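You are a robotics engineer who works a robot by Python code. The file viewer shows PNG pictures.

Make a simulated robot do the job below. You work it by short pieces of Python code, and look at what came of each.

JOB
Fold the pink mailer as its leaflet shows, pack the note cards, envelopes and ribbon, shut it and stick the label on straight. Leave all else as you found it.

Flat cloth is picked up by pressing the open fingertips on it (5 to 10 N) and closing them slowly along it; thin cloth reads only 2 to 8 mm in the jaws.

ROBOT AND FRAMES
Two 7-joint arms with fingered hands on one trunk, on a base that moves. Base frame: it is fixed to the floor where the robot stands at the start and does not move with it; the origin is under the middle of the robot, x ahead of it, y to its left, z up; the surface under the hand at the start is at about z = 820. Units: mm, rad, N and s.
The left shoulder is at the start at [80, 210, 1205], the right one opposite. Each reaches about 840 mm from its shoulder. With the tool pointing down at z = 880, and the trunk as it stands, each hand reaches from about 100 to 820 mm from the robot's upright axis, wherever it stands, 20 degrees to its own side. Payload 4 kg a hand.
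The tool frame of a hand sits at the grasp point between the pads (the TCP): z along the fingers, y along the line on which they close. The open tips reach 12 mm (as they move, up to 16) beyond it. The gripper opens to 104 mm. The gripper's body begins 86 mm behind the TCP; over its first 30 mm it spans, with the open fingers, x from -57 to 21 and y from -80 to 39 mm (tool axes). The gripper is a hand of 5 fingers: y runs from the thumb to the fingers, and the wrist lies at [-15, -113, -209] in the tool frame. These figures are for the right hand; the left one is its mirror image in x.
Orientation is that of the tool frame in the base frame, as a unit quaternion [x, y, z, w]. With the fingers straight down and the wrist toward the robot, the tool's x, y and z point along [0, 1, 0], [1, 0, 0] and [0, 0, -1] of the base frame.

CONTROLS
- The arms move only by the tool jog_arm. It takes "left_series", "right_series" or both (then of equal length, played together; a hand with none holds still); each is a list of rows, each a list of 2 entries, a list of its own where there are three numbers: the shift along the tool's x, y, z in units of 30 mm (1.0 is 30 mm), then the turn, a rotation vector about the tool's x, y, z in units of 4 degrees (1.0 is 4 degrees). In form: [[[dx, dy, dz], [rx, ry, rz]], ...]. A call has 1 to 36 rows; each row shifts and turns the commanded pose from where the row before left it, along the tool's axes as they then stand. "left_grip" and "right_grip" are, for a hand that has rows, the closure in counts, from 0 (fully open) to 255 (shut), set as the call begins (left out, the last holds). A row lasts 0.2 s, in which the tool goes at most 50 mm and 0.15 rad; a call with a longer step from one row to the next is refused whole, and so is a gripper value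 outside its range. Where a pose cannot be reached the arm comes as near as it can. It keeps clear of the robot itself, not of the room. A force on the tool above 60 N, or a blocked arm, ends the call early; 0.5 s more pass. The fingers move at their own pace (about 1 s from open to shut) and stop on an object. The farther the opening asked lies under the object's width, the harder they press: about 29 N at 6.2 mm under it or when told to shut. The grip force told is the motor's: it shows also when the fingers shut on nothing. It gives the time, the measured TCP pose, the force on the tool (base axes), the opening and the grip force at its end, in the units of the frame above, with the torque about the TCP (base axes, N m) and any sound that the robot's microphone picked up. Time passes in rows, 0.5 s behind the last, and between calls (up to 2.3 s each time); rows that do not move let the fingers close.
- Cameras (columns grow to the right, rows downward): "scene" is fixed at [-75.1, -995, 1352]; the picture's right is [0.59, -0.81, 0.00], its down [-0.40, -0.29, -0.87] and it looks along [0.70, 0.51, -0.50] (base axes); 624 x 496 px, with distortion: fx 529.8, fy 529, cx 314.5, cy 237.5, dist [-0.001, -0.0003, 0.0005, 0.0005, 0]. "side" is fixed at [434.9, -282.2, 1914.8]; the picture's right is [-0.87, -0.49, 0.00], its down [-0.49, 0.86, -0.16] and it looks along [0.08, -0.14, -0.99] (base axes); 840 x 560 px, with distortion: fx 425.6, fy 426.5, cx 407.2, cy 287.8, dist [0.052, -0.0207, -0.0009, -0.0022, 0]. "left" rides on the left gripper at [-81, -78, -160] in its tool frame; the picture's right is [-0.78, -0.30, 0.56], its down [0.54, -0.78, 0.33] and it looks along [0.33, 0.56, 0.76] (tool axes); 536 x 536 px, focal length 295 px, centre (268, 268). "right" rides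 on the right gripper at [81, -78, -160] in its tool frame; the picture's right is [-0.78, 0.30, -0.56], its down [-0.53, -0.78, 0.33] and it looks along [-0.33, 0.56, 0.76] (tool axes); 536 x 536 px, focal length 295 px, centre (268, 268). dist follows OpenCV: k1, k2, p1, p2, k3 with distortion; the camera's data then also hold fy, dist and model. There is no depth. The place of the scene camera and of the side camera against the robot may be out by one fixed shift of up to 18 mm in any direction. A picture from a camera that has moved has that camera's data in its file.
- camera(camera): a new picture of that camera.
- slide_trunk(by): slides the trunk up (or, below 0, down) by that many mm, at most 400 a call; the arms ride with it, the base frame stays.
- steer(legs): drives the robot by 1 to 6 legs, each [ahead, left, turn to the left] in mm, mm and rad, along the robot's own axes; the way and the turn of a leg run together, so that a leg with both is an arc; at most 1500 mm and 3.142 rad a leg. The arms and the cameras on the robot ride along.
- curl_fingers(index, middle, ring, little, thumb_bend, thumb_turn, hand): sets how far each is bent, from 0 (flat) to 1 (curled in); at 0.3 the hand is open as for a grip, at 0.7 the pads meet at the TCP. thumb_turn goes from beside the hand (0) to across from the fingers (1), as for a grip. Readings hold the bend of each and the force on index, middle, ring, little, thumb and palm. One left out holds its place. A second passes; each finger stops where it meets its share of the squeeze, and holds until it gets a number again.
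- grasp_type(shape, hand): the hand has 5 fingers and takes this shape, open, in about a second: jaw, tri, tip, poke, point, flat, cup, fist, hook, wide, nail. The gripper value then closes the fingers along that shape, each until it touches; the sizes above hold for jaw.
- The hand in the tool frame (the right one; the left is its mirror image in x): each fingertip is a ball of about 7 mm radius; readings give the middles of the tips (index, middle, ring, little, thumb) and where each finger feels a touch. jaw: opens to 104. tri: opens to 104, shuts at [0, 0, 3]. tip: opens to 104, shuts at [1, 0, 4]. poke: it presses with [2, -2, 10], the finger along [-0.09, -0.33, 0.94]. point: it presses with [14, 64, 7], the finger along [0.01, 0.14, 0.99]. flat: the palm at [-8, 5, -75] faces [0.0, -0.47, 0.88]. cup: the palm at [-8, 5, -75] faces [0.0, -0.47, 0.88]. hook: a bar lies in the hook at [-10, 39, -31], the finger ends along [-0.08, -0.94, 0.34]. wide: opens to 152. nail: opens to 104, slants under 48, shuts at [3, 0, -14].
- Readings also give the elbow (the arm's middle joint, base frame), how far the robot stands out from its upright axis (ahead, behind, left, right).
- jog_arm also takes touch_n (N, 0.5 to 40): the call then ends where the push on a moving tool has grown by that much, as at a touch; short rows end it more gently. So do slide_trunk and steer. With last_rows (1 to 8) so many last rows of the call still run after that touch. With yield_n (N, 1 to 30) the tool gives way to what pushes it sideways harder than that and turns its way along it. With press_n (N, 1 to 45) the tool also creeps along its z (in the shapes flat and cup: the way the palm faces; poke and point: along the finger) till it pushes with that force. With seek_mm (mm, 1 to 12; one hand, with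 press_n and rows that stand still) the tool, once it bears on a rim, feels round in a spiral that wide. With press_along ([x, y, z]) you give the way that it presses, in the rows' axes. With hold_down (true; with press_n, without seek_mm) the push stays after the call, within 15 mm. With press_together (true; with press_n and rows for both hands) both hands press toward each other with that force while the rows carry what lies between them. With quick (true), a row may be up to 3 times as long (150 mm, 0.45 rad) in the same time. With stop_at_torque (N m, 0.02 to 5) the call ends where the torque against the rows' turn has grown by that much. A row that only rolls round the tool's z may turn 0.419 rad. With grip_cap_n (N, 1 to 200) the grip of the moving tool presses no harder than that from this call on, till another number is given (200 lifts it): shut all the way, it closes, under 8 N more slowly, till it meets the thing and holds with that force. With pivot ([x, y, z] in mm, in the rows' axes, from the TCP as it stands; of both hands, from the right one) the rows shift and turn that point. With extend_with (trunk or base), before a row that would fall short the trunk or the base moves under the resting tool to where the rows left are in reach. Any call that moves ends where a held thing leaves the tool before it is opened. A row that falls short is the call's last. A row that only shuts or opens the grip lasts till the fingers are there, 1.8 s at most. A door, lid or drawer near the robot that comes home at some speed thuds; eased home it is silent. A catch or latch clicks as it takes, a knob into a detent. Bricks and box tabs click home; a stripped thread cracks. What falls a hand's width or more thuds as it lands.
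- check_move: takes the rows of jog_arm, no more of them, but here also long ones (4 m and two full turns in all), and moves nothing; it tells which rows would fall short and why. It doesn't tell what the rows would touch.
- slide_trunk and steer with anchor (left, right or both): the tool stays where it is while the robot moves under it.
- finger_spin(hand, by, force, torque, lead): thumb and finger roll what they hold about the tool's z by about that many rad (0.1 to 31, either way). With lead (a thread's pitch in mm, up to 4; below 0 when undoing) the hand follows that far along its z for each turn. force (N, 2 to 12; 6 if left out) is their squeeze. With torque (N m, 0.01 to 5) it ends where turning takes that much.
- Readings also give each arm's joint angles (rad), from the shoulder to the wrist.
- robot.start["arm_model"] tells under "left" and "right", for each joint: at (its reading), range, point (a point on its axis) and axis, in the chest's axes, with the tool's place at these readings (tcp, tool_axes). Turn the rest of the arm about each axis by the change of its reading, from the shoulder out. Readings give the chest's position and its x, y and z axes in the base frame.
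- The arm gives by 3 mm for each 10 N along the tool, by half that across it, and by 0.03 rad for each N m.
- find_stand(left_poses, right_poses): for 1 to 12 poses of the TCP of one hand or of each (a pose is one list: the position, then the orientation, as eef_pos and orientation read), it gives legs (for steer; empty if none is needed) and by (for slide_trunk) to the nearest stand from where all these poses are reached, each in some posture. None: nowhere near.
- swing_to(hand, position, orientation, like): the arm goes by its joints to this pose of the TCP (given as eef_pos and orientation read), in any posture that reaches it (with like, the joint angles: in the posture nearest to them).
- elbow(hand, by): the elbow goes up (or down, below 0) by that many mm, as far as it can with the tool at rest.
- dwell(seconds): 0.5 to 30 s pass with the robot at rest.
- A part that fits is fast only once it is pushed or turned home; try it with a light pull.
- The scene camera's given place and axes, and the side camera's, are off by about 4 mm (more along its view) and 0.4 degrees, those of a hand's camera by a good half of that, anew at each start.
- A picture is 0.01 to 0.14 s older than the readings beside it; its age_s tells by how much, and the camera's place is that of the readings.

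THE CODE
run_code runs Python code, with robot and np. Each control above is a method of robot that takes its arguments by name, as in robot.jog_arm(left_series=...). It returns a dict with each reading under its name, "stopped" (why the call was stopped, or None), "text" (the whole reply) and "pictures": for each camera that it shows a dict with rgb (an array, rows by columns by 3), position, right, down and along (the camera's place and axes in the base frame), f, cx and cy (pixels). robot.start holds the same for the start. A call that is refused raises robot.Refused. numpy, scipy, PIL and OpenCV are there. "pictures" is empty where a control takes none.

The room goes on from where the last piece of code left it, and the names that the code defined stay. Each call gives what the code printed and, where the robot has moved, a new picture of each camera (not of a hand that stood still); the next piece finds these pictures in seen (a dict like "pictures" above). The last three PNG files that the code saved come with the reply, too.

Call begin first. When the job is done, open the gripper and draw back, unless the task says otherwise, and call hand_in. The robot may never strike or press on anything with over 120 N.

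Request:
begin()

```text
The code runs in /workdir/runs/start0.
t: 0.0
left_eef_pos: [487.3, 98.0, 975.8]
left_orientation: [0.706, 0.708, -0.001, 0.0]
left_contact_force: [-0.5, -0.5, 0.0]
left_ft_torque: [0.0, -0.02, 0.01]
left_gripper_width: 103.5
left_finger_force: 0.1
left_shape: jaw
left_bend: [0.3, 0.3, 0.3, 0.3, 0.3, 0.97]
left_finger forces: [0.0, 0.1, 0.0, 0.0, 0.0, 0.0]
left_fingertips: [[-6.3, 57.6, 2.7], [10.7, 58.5, 4.2], [27.9, 60.5, -0.2], [43.0, 57.0, -19.7], [0.4, -58.8, 1.6]]
left_joint angles: [-0.229, 0.543, -0.108, 1.936, -0.152, -1.857, 0.25]
left_elbow: [212.2, 182.2, 939.2]
right_eef_pos: [464.4, -366.4, 1011.3]
right_orientation: [0.707, 0.707, 0.0, -0.001]
right_contact_force: [0.8, 0.2, 0.1]
right_ft_torque: [0.0, -0.02, -0.02]
right_gripper_width: 103.7
right_finger_force: 0.0
right_shape: jaw
right_bend: [0.3, 0.3, 0.3, 0.3, 0.3, 0.97]
right_finger forces: [0.1, 0.0, 0.0, 0.1, 0.0, 0.0]
right_fingertips: [[5.7, 58.1, 2.6], [-11.2, 59.4, 4.6], [-28.5, 59.0, 0.4], [-42.7, 56.9, -19.0], [0.3, -58.5, 1.6]]
right_joint angles: [0.377, 0.695, 0.232, 1.89, 0.222, -2.012, -0.445]
right_elbow: [246.5, -271.1, 965.4]
trunk travel left (down, up): [-580.0, 260.0]
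robot x, y, heading: [0.6, -2.9, 0.001]
stands out: [564.0, 270.0, 287.0, 429.0]
chest position: [3.0, -0.9, 1205.4]
chest axes: [[1.0, 0.0, -0.0025], [0.0, 1.0, 0.0007], [0.0025, -0.0007, 1.0]]
at 0 s; pictures: scene, right, left, side
```

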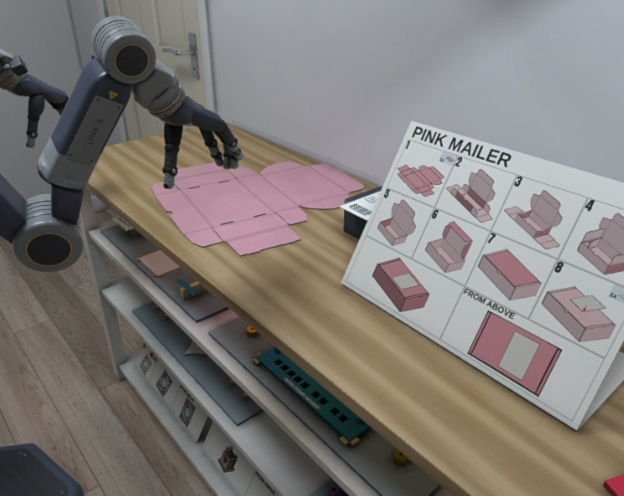

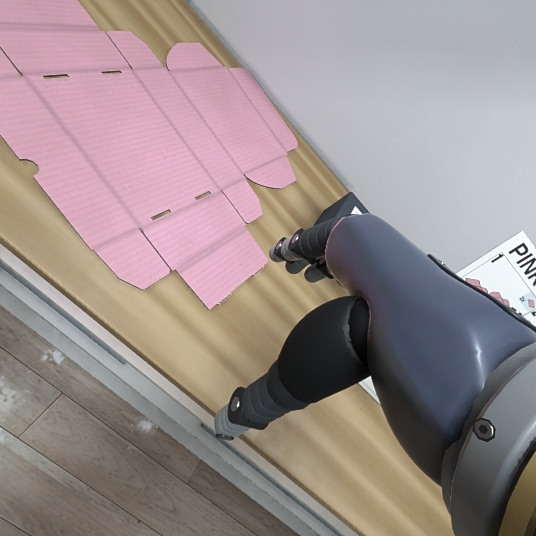

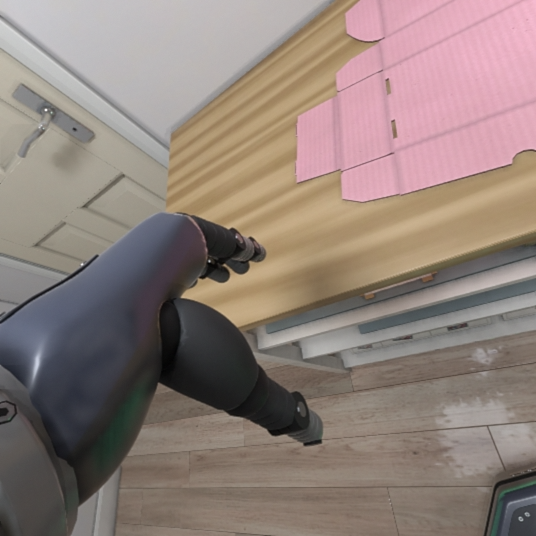

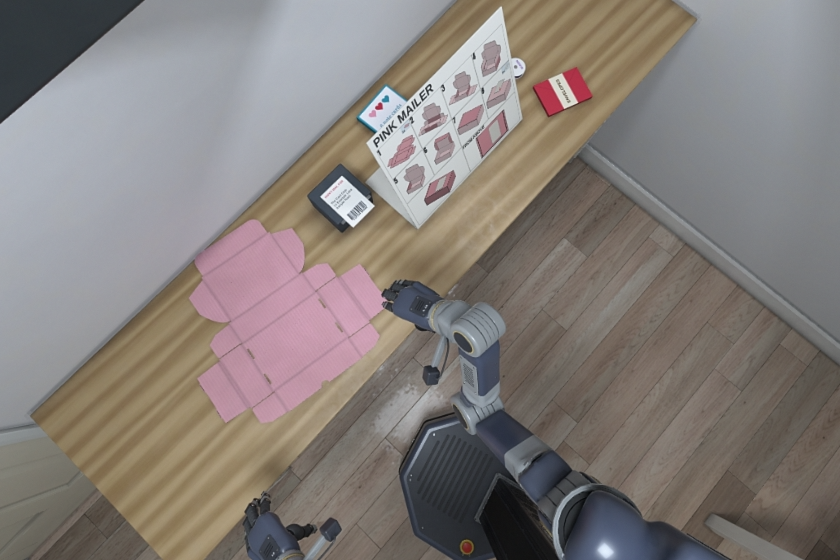

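```python
from PIL import Image
import cv2, json
S=robot.start
print(S.keys())
for k,v in S['pictures'].items():
    print(k,{a:(b if a!='rgb' else b.shape) for a,b in v.items()})
print(S['arm_model'])
im=S['pictures']['scene']['rgb']
Image.fromarray(im[110:440,330:624]).resize((294*4,330*4),Image.LANCZOS).save('a.png')
im=S['pictures']['side']['rgb']
Image.fromarray(im[0:250,290:620]).resize((330*4,250*4),Image.LANCZOS).save('b.png')
Image.fromarray(im[200:440,170:410]).resize((240*5,240*5),Image.LANCZOS).save('c.png')
```

```text
dict_keys(['stopped', 'text', 't', 'left_eef_pos', 'left_orientation', 'left_contact_force', 'left_ft_torque', 'left_gripper_width', 'left_finger_force', 'left_shape', 'left_bend', 'left_finger forces', 'left_fingertips', 'left_joint angles', 'left_elbow', 'right_eef_pos', 'right_orientation', 'right_contact_force', 'right_ft_torque', 'right_gripper_width', 'right_finger_force', 'right_shape', 'right_bend', 'right_finger forces', 'right_fingertips', 'right_joint angles', 'right_elbow', 'trunk travel left (down, up)', 'robot x, y, heading', 'stands out', 'chest position', 'chest axes', 'pictures', 'arm_model'])
scene {'position': array([ -75.1, -995. , 1352. ]), 'right': array([ 0.5913, -0.8064,  0.    ]), 'down': array([-0.4012, -0.2942, -0.8674]), 'along': array([ 0.6995,  0.513 , -0.4975]), 'f': 529.8, 'cx': 314.5, 'cy': 237.5, 'fy': 529.0, 'dist': array([-0.001 , -0.0003,  0.0005,  0.0005,  0.    ]), 'model': 'radial', 'age_s': 0.077, 'rgb': (496, 624, 3)}
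right {'position': array([ 387.3, -285. , 1171.5]), 'right': array([ 0.2966, -0.7772,  0.555 ]), 'down': array([-0.7782, -0.5335, -0.3312]), 'along': array([ 0.5535, -0.3337, -0.7631]), 'f': 295.1, 'cx': 268.0, 'cy': 268.0, 'age_s': 0.02, 'rgb': (536, 536, 3)}
left {'position': array([ 408.5,   17. , 1135. ]), 'right': array([-0.2972, -0.7761, -0.5561]), 'down': array([-0.7775,  0.5348, -0.3307]), 'along': array([ 0.5542,  0.3341, -0.7624]), 'f': 295.1, 'cx': 268.0, 'cy': 268.0, 'age_s': 0.027, 'rgb': (536, 536, 3)}
side {'position': array([ 434.9, -282.2, 1914.8]), 'right': array([-0.8706, -0.4921,  0.    ]), 'down': array([-0.4854,  0.8587, -0.1642]), 'along': array([ 0.0808, -0.143 , -0.9864]), 'f': 425.6, 'cx': 407.2, 'cy': 287.8, 'fy': 426.5, 'dist': array([ 0.052 , -0.0207, -0.0009, -0.0022,  0.    ]), 'model': 'radial', 'age_s': 0.12, 'rgb': (560, 840, 3)}
{'left': {'at': [-0.22811, 0.54332, -0.10908, 1.93557, -0.15219, -1.85651, 0.24976], 'range': [[-1.8675, 1.8675], [-1.15192, 2.16421], [-2.56563, 2.56563], [0.03491, 2.56563], [-2.86234, 2.86234], [-2.00713, 2.00713], [-3.00197, 3.00197]], 'point': [[76.9, 210.9, 70.1], [77.0, 210.8, 0.1], [122.5, 200.3, -76.8], [212.7, 181.5, -266.6], [252.2, 163.1, -178.7], [368.4, 114.9, -18.2], [410.8, 114.9, -73.9]], 'axis': [[-0.0025, 0.0007, 1.0], [-0.2262, -0.9741, 0.0001], [-0.5056, 0.1175, 0.8547], [-0.3154, -0.9473, -0.0564], [-0.5698, 0.2366, -0.787], [-0.1967, -0.9691, -0.1488], [-0.6049, 0.0005, 0.7963]], 'slides': [False, False, False, False, False, False, False], 'tcp': [482.7, 99.8, -227.0], 'tool_axes': [[0.0, 1.0, -0.0007], [1.0, 0.0, 0.0039], [0.0039, -0.0007, -1.0]]}, 'right': {'at': [0.37751, 0.69499, 0.23143, 1.88984, 0.22113, -2.01306, -0.44523], 'range': [[-1.8675, 1.8675], [-1.15192, 2.16421], [-2.56563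, 2.56563], [0.03491, 2.56563], [-2.86234, 2.86234], [-2.00713, 2.00713], [-3.00197, 3.00197]], 'point': [[76.9, -209.1, 70.4], [77.0, -209.2, 0.4], [130.8, -230.5, -68.5], [244.0, -270.4, -242.0], [266.4, -300.2, -151.3], [346.1, -379.7, 18.9], [388.4, -379.7, -36.9]], 'axis': [[0.0025, -0.0007, -1.0], [-0.3686, -0.9296, -0.0003], [0.5972, -0.2366, -0.7664], [-0.5222, -0.8399, -0.1476], [0.3907, -0.3895, 0.8341], [-0.3433, -0.9024, -0.2606], [0.6047, 0.0, -0.7964]], 'slides': [False, False, False, False, False, False, False], 'tcp': [460.3, -364.7, -189.9], 'tool_axes': [[0.0003, 1.0, 0.0002], [1.0, -0.0003, 0.0037], [0.0037, 0.0002, -1.0]]}}
at 0 s; pictures: a.png, b.png, c.png
```

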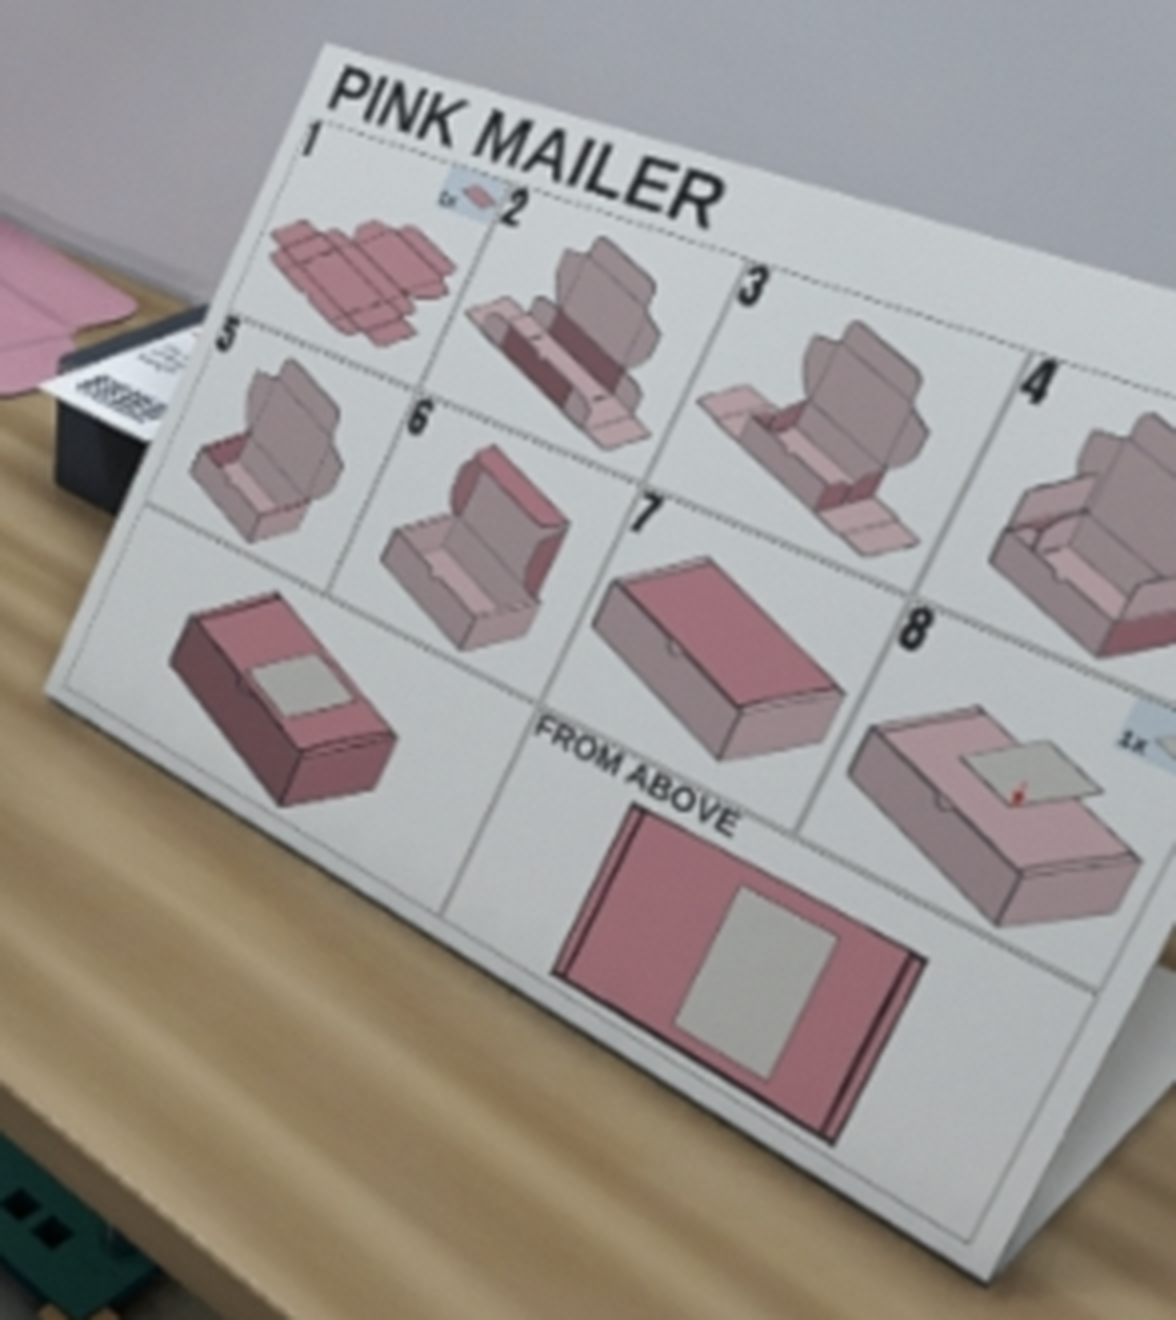

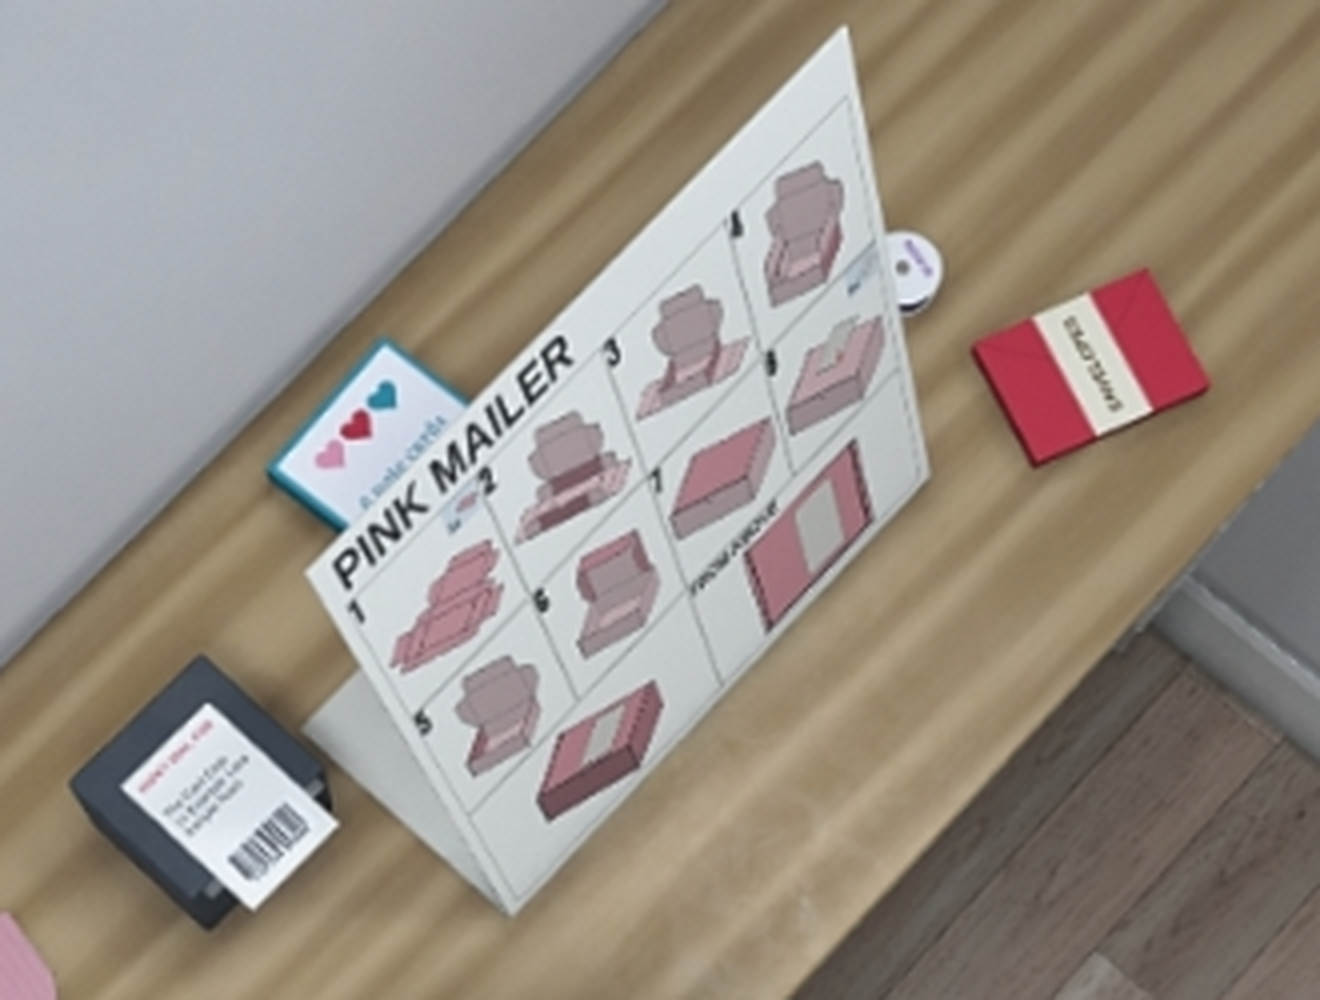

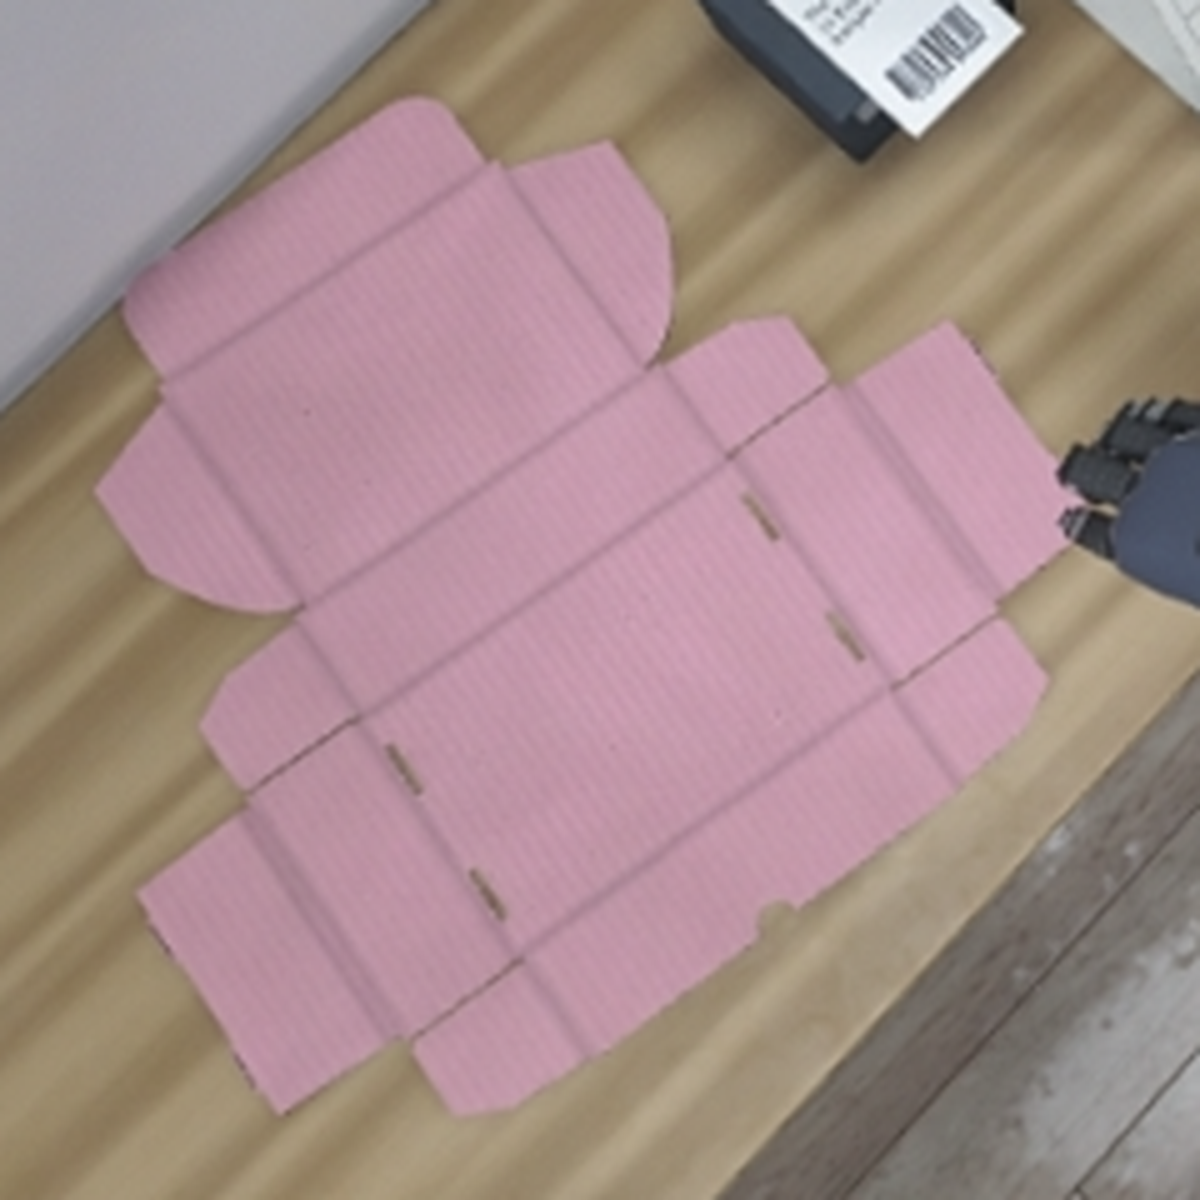

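```python
from scipy.spatial.transform import Rotation as Rot
from PIL import ImageDraw
np.set_printoptions(precision=2,suppress=True,linewidth=160)
def camK(c):
    return np.array([[c['f'],0,c['cx']],[0,c.get('fy',c['f']),c['cy']],[0,0,1.]]), np.array(c.get('dist',np.zeros(5)),float)
def camR(c):
    M=np.array([c['right'],c['down'],c['along']],float)
    U,_,V=np.linalg.svd(M); return U@V
def proj(c,P):
    P=np.atleast_2d(np.array(P,float)); K,d=camK(c)
    q=(P-c['position'])@camR(c).T
    z=np.where(q[:,2]>1,q[:,2],np.nan)
    x=q[:,0]/z;y=q[:,1]/z;r2=x*x+y*y
    k=1+d[0]*r2+d[1]*r2**2+d[4]*r2**3
    xd=x*k+2*d[2]*x*y+d[3]*(r2+2*x*x); yd=y*k+d[2]*(r2+2*y*y)+2*d[3]*x*y
    return np.c_[K[0,0]*xd+K[0,2],K[1,1]*yd+K[1,2]]
def ray(c,uv):
    K,d=camK(c); u=cv2.undistortPoints(np.array(uv,float).reshape(-1,1,2),K,d).reshape(-1,2)
    r=np.c_[u,np.ones(len(u))]@camR(c); return r/np.linalg.norm(r,axis=1)[:,None]
def onz(c,uv,z):
    r=ray(c,uv); t=(z-c['position'][2])/r[:,2]; return c['position']+r*t[:,None]
def tri(obs):
    A=np.zeros((3,3));b=np.zeros(3)
    for c,uv in obs:
        r=ray(c,uv)[0];M=np.eye(3)-np.outer(r,r);A+=M;b+=M@c['position']
    p=np.linalg.solve(A,b); return p,[float(np.linalg.norm(np.cross(p-c['position'],ray(c,uv)[0]))) for c,uv in obs]
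def ortho(c,x0,x1,y0,y1,z,s=2,grid=50,F=None):
    # up = +x, left = +y
    H=int((x1-x0)*s);W=int((y1-y0)*s)
    X,Y=np.meshgrid(x1-(np.arange(H)+.5)/s,y1-(np.arange(W)+.5)/s,indexing='ij')
    P=np.c_[X.ravel(),Y.ravel(),np.full(X.size,z)]
    if F is not None: P=F(P)
    uv=np.nan_to_num(proj(c,P),nan=-10).astype(np.float32)
    im=cv2.remap(np.ascontiguousarray(c['rgb']),uv[:,0].reshape(H,W),uv[:,1].reshape(H,W),cv2.INTER_CUBIC)
    im=Image.fromarray(im);d=ImageDraw.Draw(im,'RGBA')
    if grid:
        for x in range(int(np.ceil(x0/grid))*grid,int(x1)+1,grid):
            d.line([(0,(x1-x)*s),(W,(x1-x)*s)],fill=(0,255,255,70));d.text((2,(x1-x)*s),str(x),fill=(0,0,255,255))
        for y in range(int(np.ceil(y0/grid))*grid,int(y1)+1,grid):
            d.line([((y1-y)*s,0),((y1-y)*s,H)],fill=(0,255,255,70));d.text(((y1-y)*s+2,2),str(y),fill=(0,0,255,255))
    return im
P0=S['pictures']
ortho(P0['side'],100,1300,-1600,600,820,s=0.7,grid=100).save('a.png')
ortho(P0['side'],400,1100,-500,200,820,s=1.6).save('b.png')
ortho(P0['right'],400,1100,-500,200,820,s=1.6).save('c.png')
```

```text
at 0 s; pictures: a.png, b.png, c.png
```

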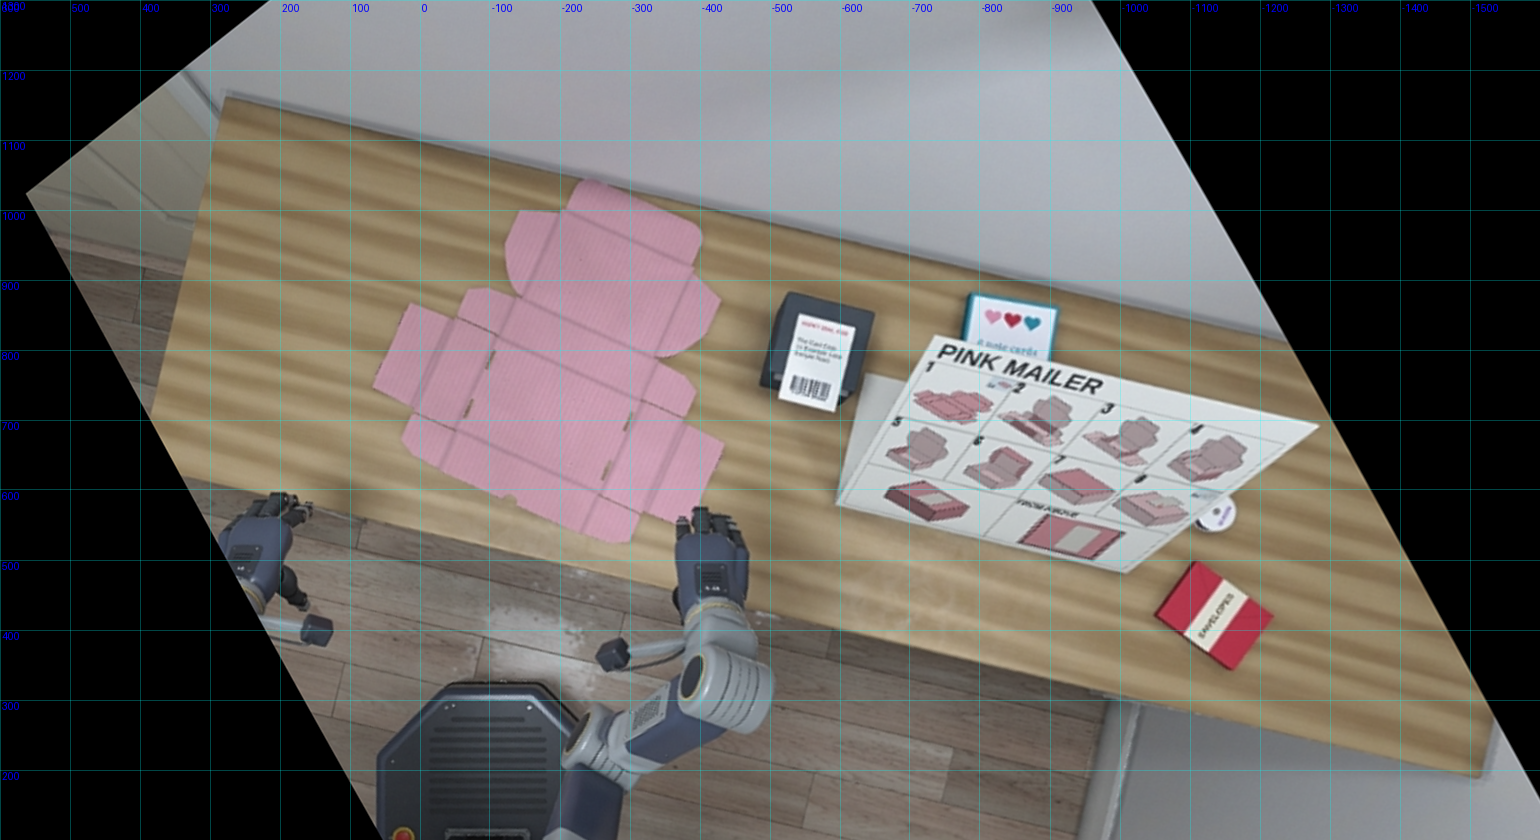

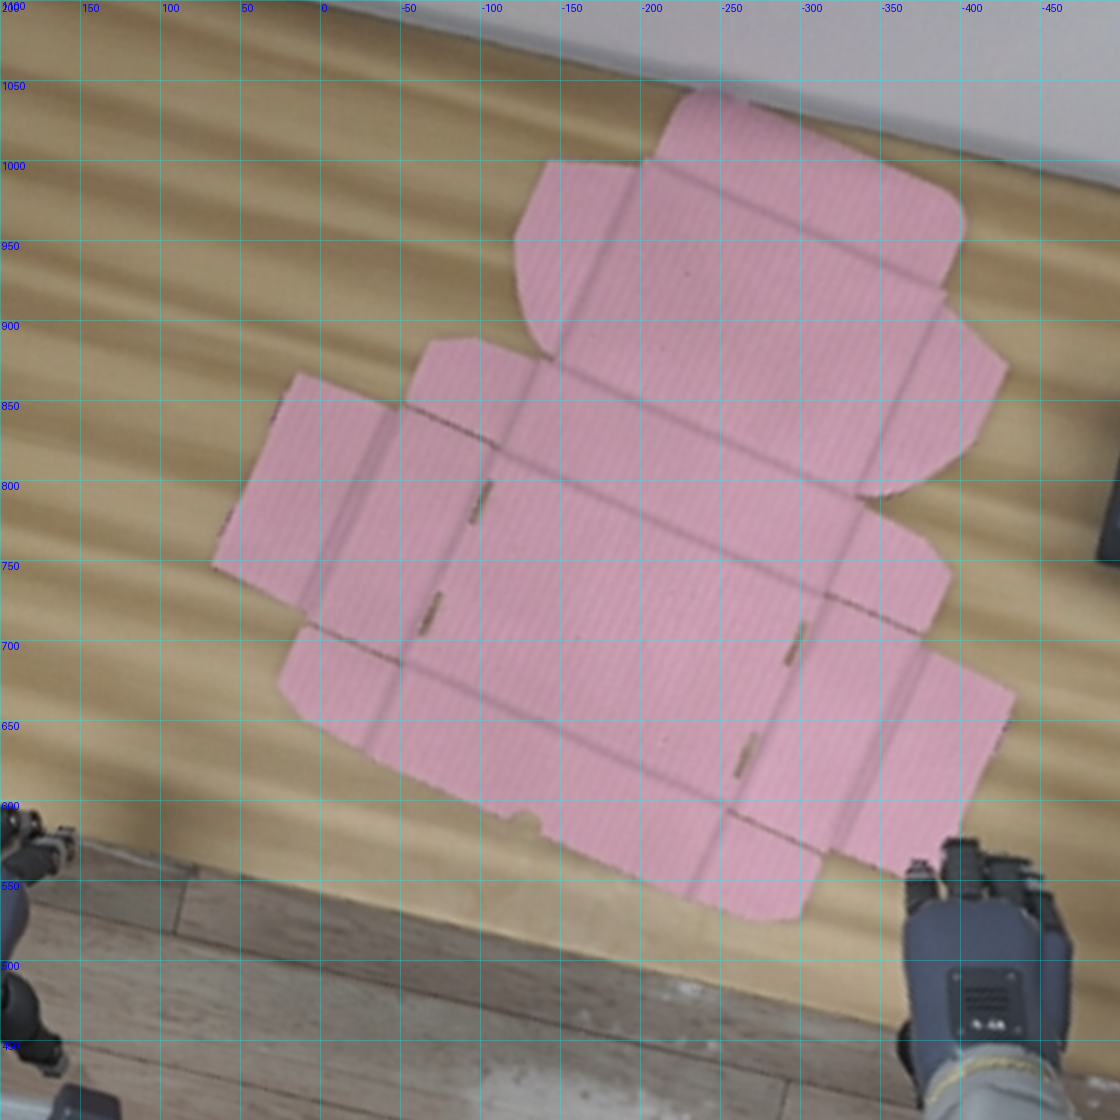

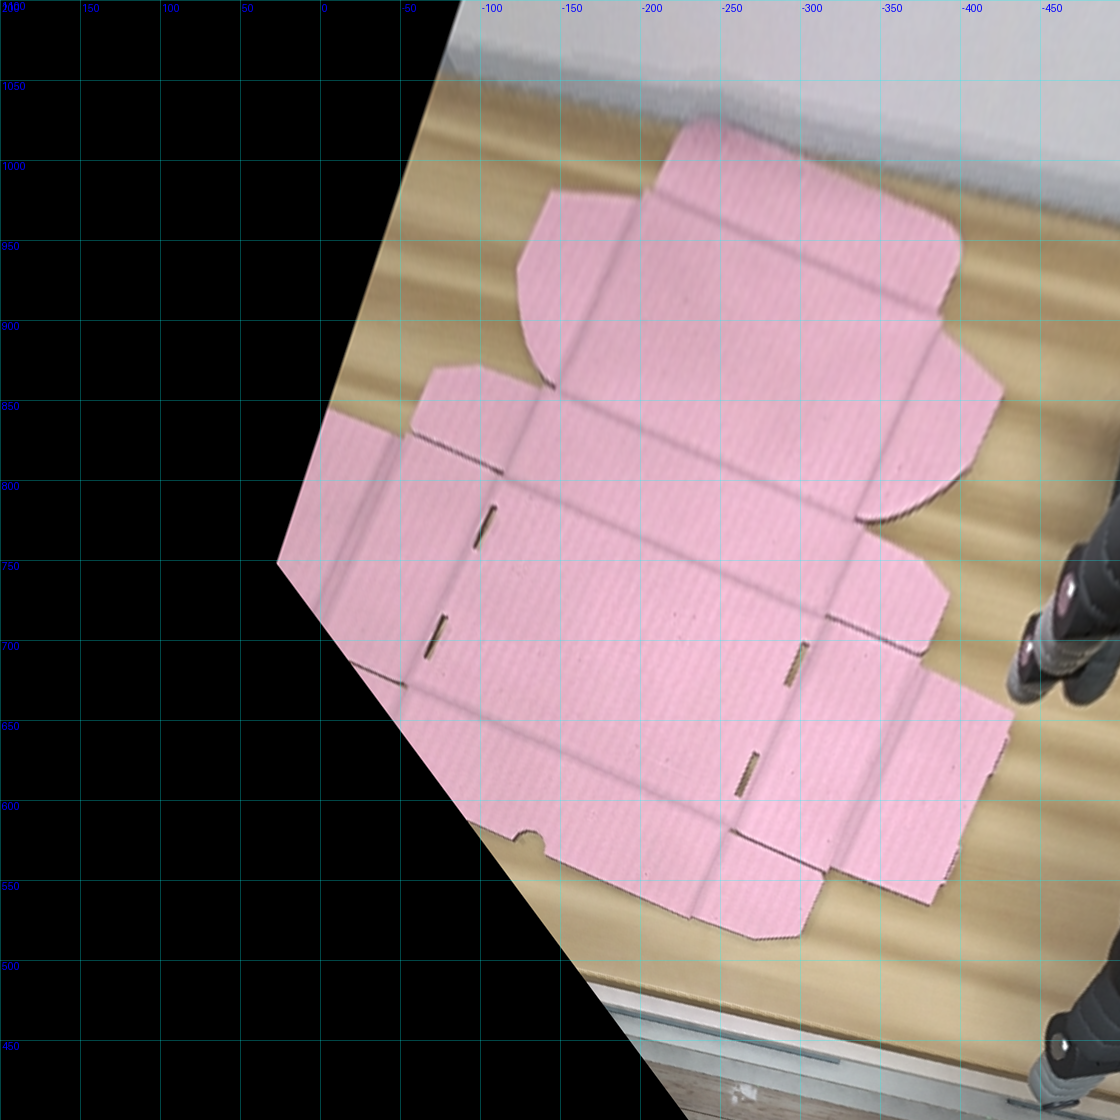

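```python
ST=dict(S)
def upd(r):
    ST.update({k:v for k,v in r.items() if k!='pictures'}); return r
def pose(h):
    return np.array(ST[h+'_eef_pos'],float), Rot.from_quat(ST[h+'_orientation']).as_matrix()
def tips(h):
    p,R=pose(h); return p+np.array(ST[h+'_fingertips'])@R.T
for sh in ['point','poke','nail','tip','flat','hook','tri']:
    r=upd(robot.grasp_type(shape=sh,hand='right'))
    print(sh,r['right_fingertips'],r['right_bend'],r['right_gripper_width'])
    c=robot.camera(camera='scene')['pictures']['scene']
    c2=robot.camera(camera='right')['pictures']['right']
    globals()['im_'+sh]=(c['rgb'][60:220,120:280],c2['rgb'][150:470,150:470])
print(r['text'])
rows=[]
for grp in (['point','poke','nail','tip'],['flat','hook','tri','tri']):
    rows.append(np.hstack([cv2.resize(globals()['im_'+s][0],(400,400),interpolation=cv2.INTER_CUBIC) for s in grp]))
    rows.append(np.hstack([cv2.resize(globals()['im_'+s][1],(400,400),interpolation=cv2.INTER_CUBIC) for s in grp]))
Image.fromarray(np.vstack(rows)).save('a.png')
```

```text
point [[13.9, 62.2, 1.7], [-9.2, -7.2, -54.7], [-25.0, -10.4, -58.5], [-37.8, -11.0, -59.8], [17.5, 33.2, -26.3]] [0.26, 0.98, 0.98, 0.95, 0.99, 0.62] 0.0
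poke [[1.5, 3.6, 3.7], [-9.4, -2.5, -40.9], [-25.5, -7.5, -50.6], [-38.0, -8.8, -55.7], [11.5, 0.1, -37.0]] [0.68, 0.89, 0.93, 0.92, 1.0, 0.92] 0.0
nail [[0.8, 58.1, 2.7], [-9.2, -4.1, -46.8], [-24.8, -7.4, -54.4], [-37.4, -7.8, -62.1], [1.2, -55.7, 3.1]] [0.3, 0.93, 0.95, 0.96, 0.33, 0.98] 98.5
tip [[-0.4, 59.1, 2.1], [-9.2, -4.1, -46.8], [-24.8, -7.4, -54.4], [-37.4, -7.8, -62.1], [0.2, -59.9, 2.2]] [0.3, 0.93, 0.95, 0.96, 0.3, 0.97] 103.9
flat [[12.1, 92.3, -20.0], [-11.2, 102.7, -16.5], [-33.0, 92.3, -18.7], [-54.4, 66.9, -27.8], [47.0, 52.6, -45.7]] [0.02, 0.02, 0.05, 0.16, 0.32, 0.07] 0.0
hook [[8.0, 33.4, -16.1], [-9.1, 38.9, -9.1], [-28.4, 34.6, -13.1], [-48.0, 27.3, -27.5], [48.6, 48.8, -41.8]] [0.58, 0.5, 0.53, 0.61, 0.76, 0.13] 40.0
tri [[7.9, 55.1, 2.3], [-8.7, 58.0, 4.3], [-24.8, -5.9, -53.5], [-36.6, -7.3, -58.6], [8.1, -52.9, 3.6]] [0.33, 0.31, 0.93, 0.94, 0.34, 0.92] 95.6
t: 7.7
left_eef_pos: [487.4, 97.6, 975.6]
left_orientation: [0.706, 0.708, 0.0, -0.001]
left_contact_force: [0.1, 0.7, 0.7]
left_ft_torque: [-0.01, 0.02, 0.01]
left_gripper_width: 103.5
left_finger_force: 0.0
left_shape: jaw
left_bend: [0.3, 0.3, 0.3, 0.3, 0.3, 0.97]
left_finger forces: [0.0, 0.0, 0.0, 0.1, 0.0, 0.0]
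left_fingertips: [[-6.3, 57.6, 2.7], [10.7, 58.5, 4.2], [27.9, 60.5, -0.2], [43.0, 57.0, -19.7], [0.4, -58.8, 1.6]]
left_joint angles: [-0.229, 0.545, -0.11, 1.934, -0.154, -1.857, 0.251]
left_elbow: [212.2, 182.2, 939.2]
right_eef_pos: [467.2, -366.0, 1011.8]
right_orientation: [0.707, 0.707, 0.0, -0.001]
right_contact_force: [-1.2, 0.4, -0.5]
right_ft_torque: [-0.02, -0.03, 0.01]
right_gripper_width: 95.6
right_finger_force: 0.1
right_shape: tri
right_bend: [0.33, 0.31, 0.93, 0.94, 0.34, 0.92]
right_finger forces: [0.1, 0.0, 0.0, 0.0, 0.0, 0.1]
right_fingertips: [[7.9, 55.1, 2.3], [-8.7, 58.0, 4.3], [-24.8, -5.9, -53.5], [-36.6, -7.3, -58.6], [8.1, -52.9, 3.6]]
right_joint angles: [0.377, 0.696, 0.23, 1.888, 0.22, -2.014, -0.445]
right_elbow: [247.1, -268.8, 964.5]
trunk travel left (down, up): [-580.0, 260.0]
robot x, y, heading: [0.6, -2.9, 0.001]
stands out: [564.0, 270.0, 287.0, 429.0]
chest position: [2.9, -1.0, 1205.4]
chest axes: [[1.0, 0.0, -0.0024], [0.0, 1.0, 0.0007], [0.0024, -0.0007, 1.0]]
at 8 s; pictures: scene, side, a.png
```

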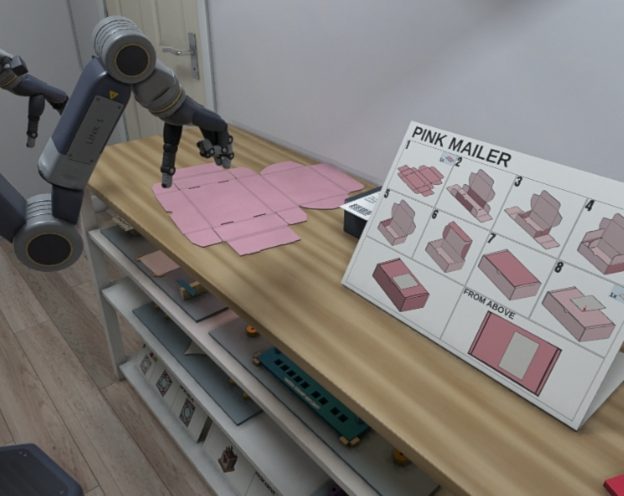

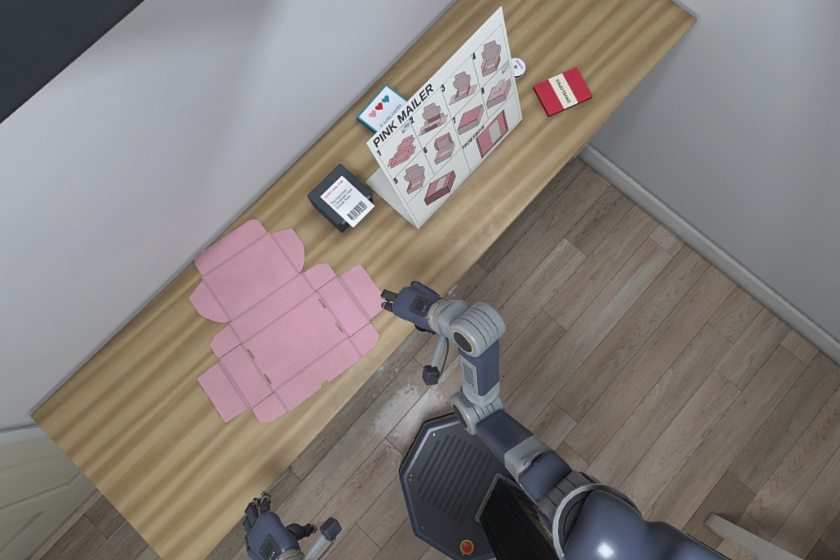

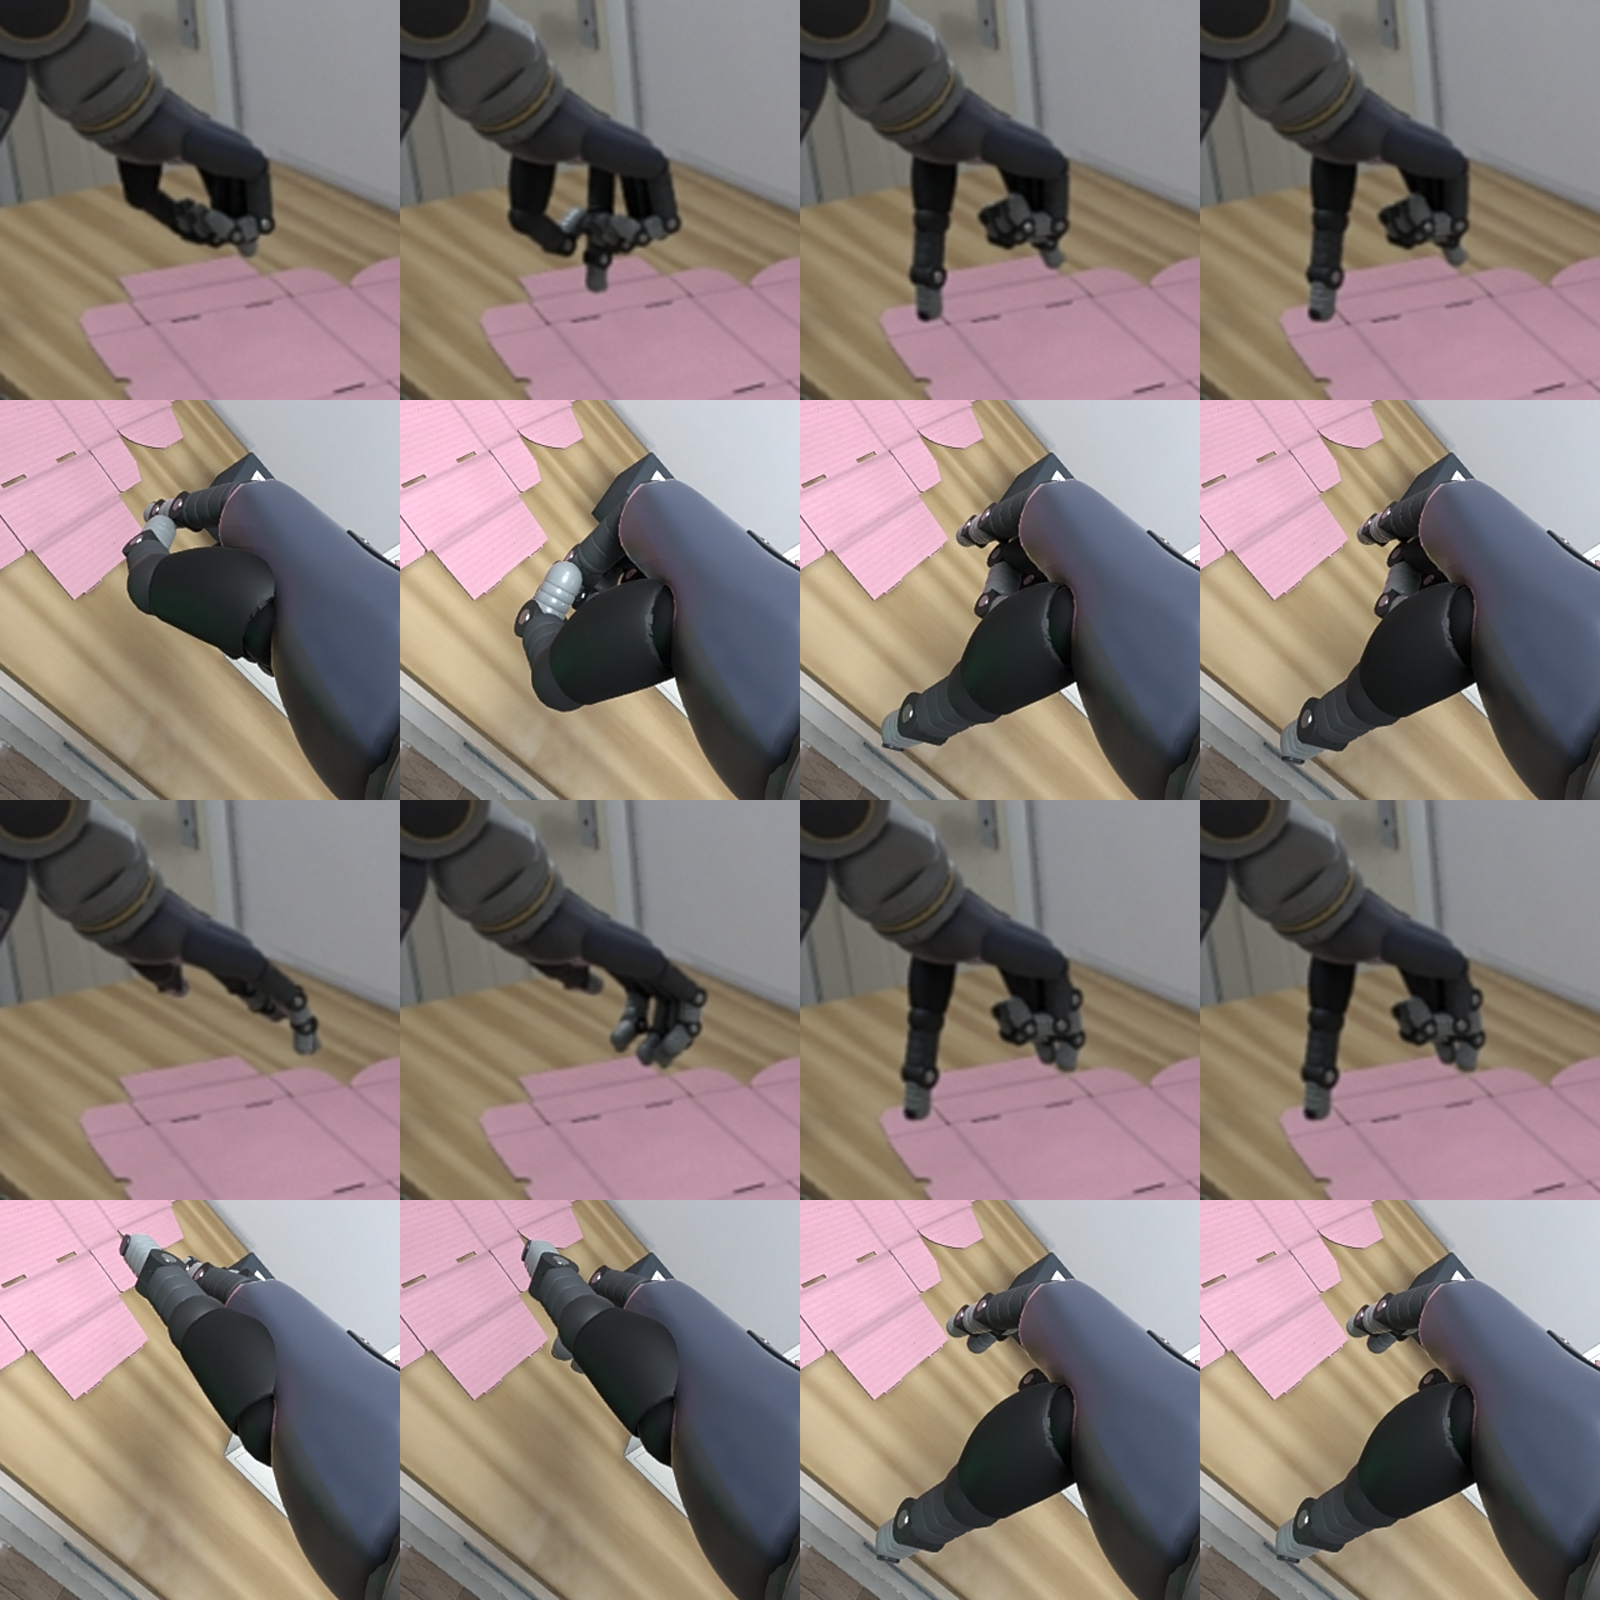

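```python
FT={}
for b in np.arange(0,1.01,0.1):
    b=round(float(b),2)
    r=upd(robot.curl_fingers(index=b,middle=b,ring=b,little=b,thumb_bend=0.1,thumb_turn=0.0,hand='right'))
    FT[b]=np.array(r['right_fingertips']); print(b,r['right_fingertips'][:4],r['right_bend'])
upd(robot.curl_fingers(index=0,middle=0,ring=0,little=0,hand='right'))
for tt in [0,0.5,1.0]:
    for b in [0,0.3,0.5,0.7,1.0]:
        r=upd(robot.curl_fingers(thumb_bend=b,thumb_turn=tt,hand='right')); print('thumb',tt,b,r['right_fingertips'][4],r['right_bend'][4:])
upd(robot.grasp_type(shape='jaw',hand='right'))
r=upd(robot.slide_trunk(by=80))
r=upd(robot.steer(legs=[[0,0,-0.24],[90,0,0]]))
print(r['text'])
```

```text
0.0 [[11.5, 95.4, -23.3], [-11.0, 105.7, -18.6], [-28.4, 32.9, -12.2], [-41.9, 25.5, -25.1]] [0.0, 0.0, 0.54, 0.62, 0.11, 0.36]
0.1 [[10.2, 85.2, -12.7], [-11.5, 92.3, -7.5], [-29.9, 63.3, -6.7], [-45.0, 53.4, -22.0]] [0.09, 0.1, 0.27, 0.36, 0.2, 0.0]
0.2 [[8.2, 73.3, -4.5], [-10.4, 75.8, -0.1], [-28.5, 73.1, -4.7], [-46.4, 62.1, -22.7]] [0.21, 0.2, 0.2, 0.21, 0.15, 0.0]
0.3 [[6.4, 57.9, 2.8], [-10.7, 58.7, 4.8], [-28.3, 59.8, -0.6], [-43.6, 56.0, -18.9]] [0.31, 0.3, 0.3, 0.3, 0.13, 0.0]
0.4 [[6.6, 54.5, 4.5], [-10.6, 45.4, 4.4], [-28.1, 46.7, -0.4], [-43.4, 46.7, -14.6]] [0.34, 0.4, 0.4, 0.4, 0.12, 0.0]
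0.5 [[6.2, 32.7, 4.4], [-11.4, 33.3, 3.5], [-28.6, 33.6, 0.1], [-42.3, 36.2, -11.9]] [0.5, 0.5, 0.5, 0.49, 0.12, 0.0]
0.6 [[7.0, 19.9, 4.7], [-11.0, 21.5, 3.9], [-27.7, 21.0, 1.2], [-41.7, 23.3, -11.7]] [0.6, 0.6, 0.6, 0.59, 0.11, 0.0]
0.7 [[5.5, 7.0, 3.3], [-11.5, 7.0, 4.1], [-27.8, 8.2, 0.8], [-41.2, 11.6, -11.3]] [0.69, 0.7, 0.69, 0.68, 0.11, 0.0]
0.8 [[5.3, -5.5, -4.4], [-9.8, -9.9, -13.6], [-25.2, -10.2, -16.0], [-40.1, -1.2, -17.8]] [0.75, 0.79, 0.79, 0.75, 0.11, 0.0]
0.9 [[4.0, -16.1, -20.3], [-9.3, -14.8, -37.0], [-22.8, -17.3, -41.3], [-32.7, -14.8, -35.0]] [0.83, 0.89, 0.89, 0.84, 0.1, 0.0]
1.0 [[4.2, -16.7, -40.1], [-8.9, -8.0, -56.9], [-23.2, -10.5, -61.8], [-28.0, -16.9, -52.9]] [0.91, 1.0, 1.0, 0.93, 0.1, 0.0]
thumb 0 0 [106.7, -47.0, -89.8] [0.0, 0.03]
thumb 0 0.3 [107.9, -29.0, -79.8] [0.34, 0.02]
thumb 0 0.5 [101.4, -3.7, -74.3] [0.4, 0.09]
thumb 0 0.7 [91.7, 16.2, -63.9] [0.79, 0.13]
thumb 0 1.0 [42.1, 42.5, -49.7] [1.0, 0.13]
thumb 0.5 0 [84.4, -65.7, -39.5] [0.12, 0.37]
thumb 0.5 0.3 [72.6, -55.4, -20.2] [0.31, 0.51]
thumb 0.5 0.5 [69.7, -46.6, -17.3] [0.32, 0.52]
thumb 0.5 0.7 [62.6, -19.2, -9.5] [0.32, 0.5]
thumb 0.5 1.0 [38.3, 33.0, -32.4] [0.98, 0.24]
thumb 1.0 0 [63.6, -72.1, -24.5] [0.09, 0.52]
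thumb 1.0 0.3 [3.6, -59.9, 1.6] [0.29, 0.95]
thumb 1.0 0.5 [1.2, -41.5, 4.2] [0.32, 1.0]
thumb 1.0 0.7 [-0.7, -14.0, 5.3] [0.32, 1.0]
thumb 1.0 1.0 [5.3, 16.3, -3.6] [0.76, 0.86]
t: 47.4
left_eef_pos: [586.6, -43.9, 1054.9]
left_orientation: [0.788, 0.616, 0.0, -0.002]
left_contact_force: [-0.7, -0.5, 0.3]
left_ft_torque: [0.02, -0.01, 0.0]
left_gripper_width: 103.5
left_finger_force: 0.0
left_shape: jaw
left_bend: [0.3, 0.3, 0.3, 0.3, 0.3, 0.97]
left_finger forces: [0.0, 0.1, 0.1, 0.0, 0.1, 0.1]
left_fingertips: [[-6.3, 57.6, 2.7], [10.7, 58.5, 4.2], [27.9, 60.5, -0.2], [43.0, 57.0, -19.7], [0.4, -58.8, 1.6]]
left_joint angles: [-0.225, 0.545, -0.112, 1.936, -0.152, -1.859, 0.251]
left_elbow: [341.5, 103.9, 1020.1]
right_eef_pos: [453.1, -487.7, 1092.8]
right_orientation: [0.788, 0.616, 0.0, -0.002]
right_contact_force: [-0.5, 0.7, 0.0]
right_ft_torque: [0.02, -0.04, 0.01]
right_gripper_width: 96.6
right_finger_force: 0.1
right_shape: jaw
right_bend: [0.3, 0.3, 0.3, 0.3, 0.34, 0.97]
right_finger forces: [0.0, 0.1, 0.1, 0.0, 0.0, 0.0]
right_fingertips: [[5.6, 59.3, 2.5], [-11.0, 59.3, 4.1], [-28.4, 59.8, -0.3], [-42.5, 56.7, -19.3], [-0.7, -59.9, 1.3]]
right_joint angles: [0.403, 0.693, 0.199, 1.895, 0.241, -2.018, -0.424]
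right_elbow: [262.8, -348.4, 1043.4]
trunk travel left (down, up): [-659.0, 181.0]
robot x, y, heading: [91.0, -24.0, -0.245]
stands out: [564.0, 270.0, 287.0, 428.0]
chest position: [92.7, -23.9, 1285.2]
chest axes: [[0.9708, -0.24, -0.0028], [0.24, 0.9708, 0.0007], [0.0025, -0.0013, 1.0]]
at 48 s; pictures: scene, right, left, side
```

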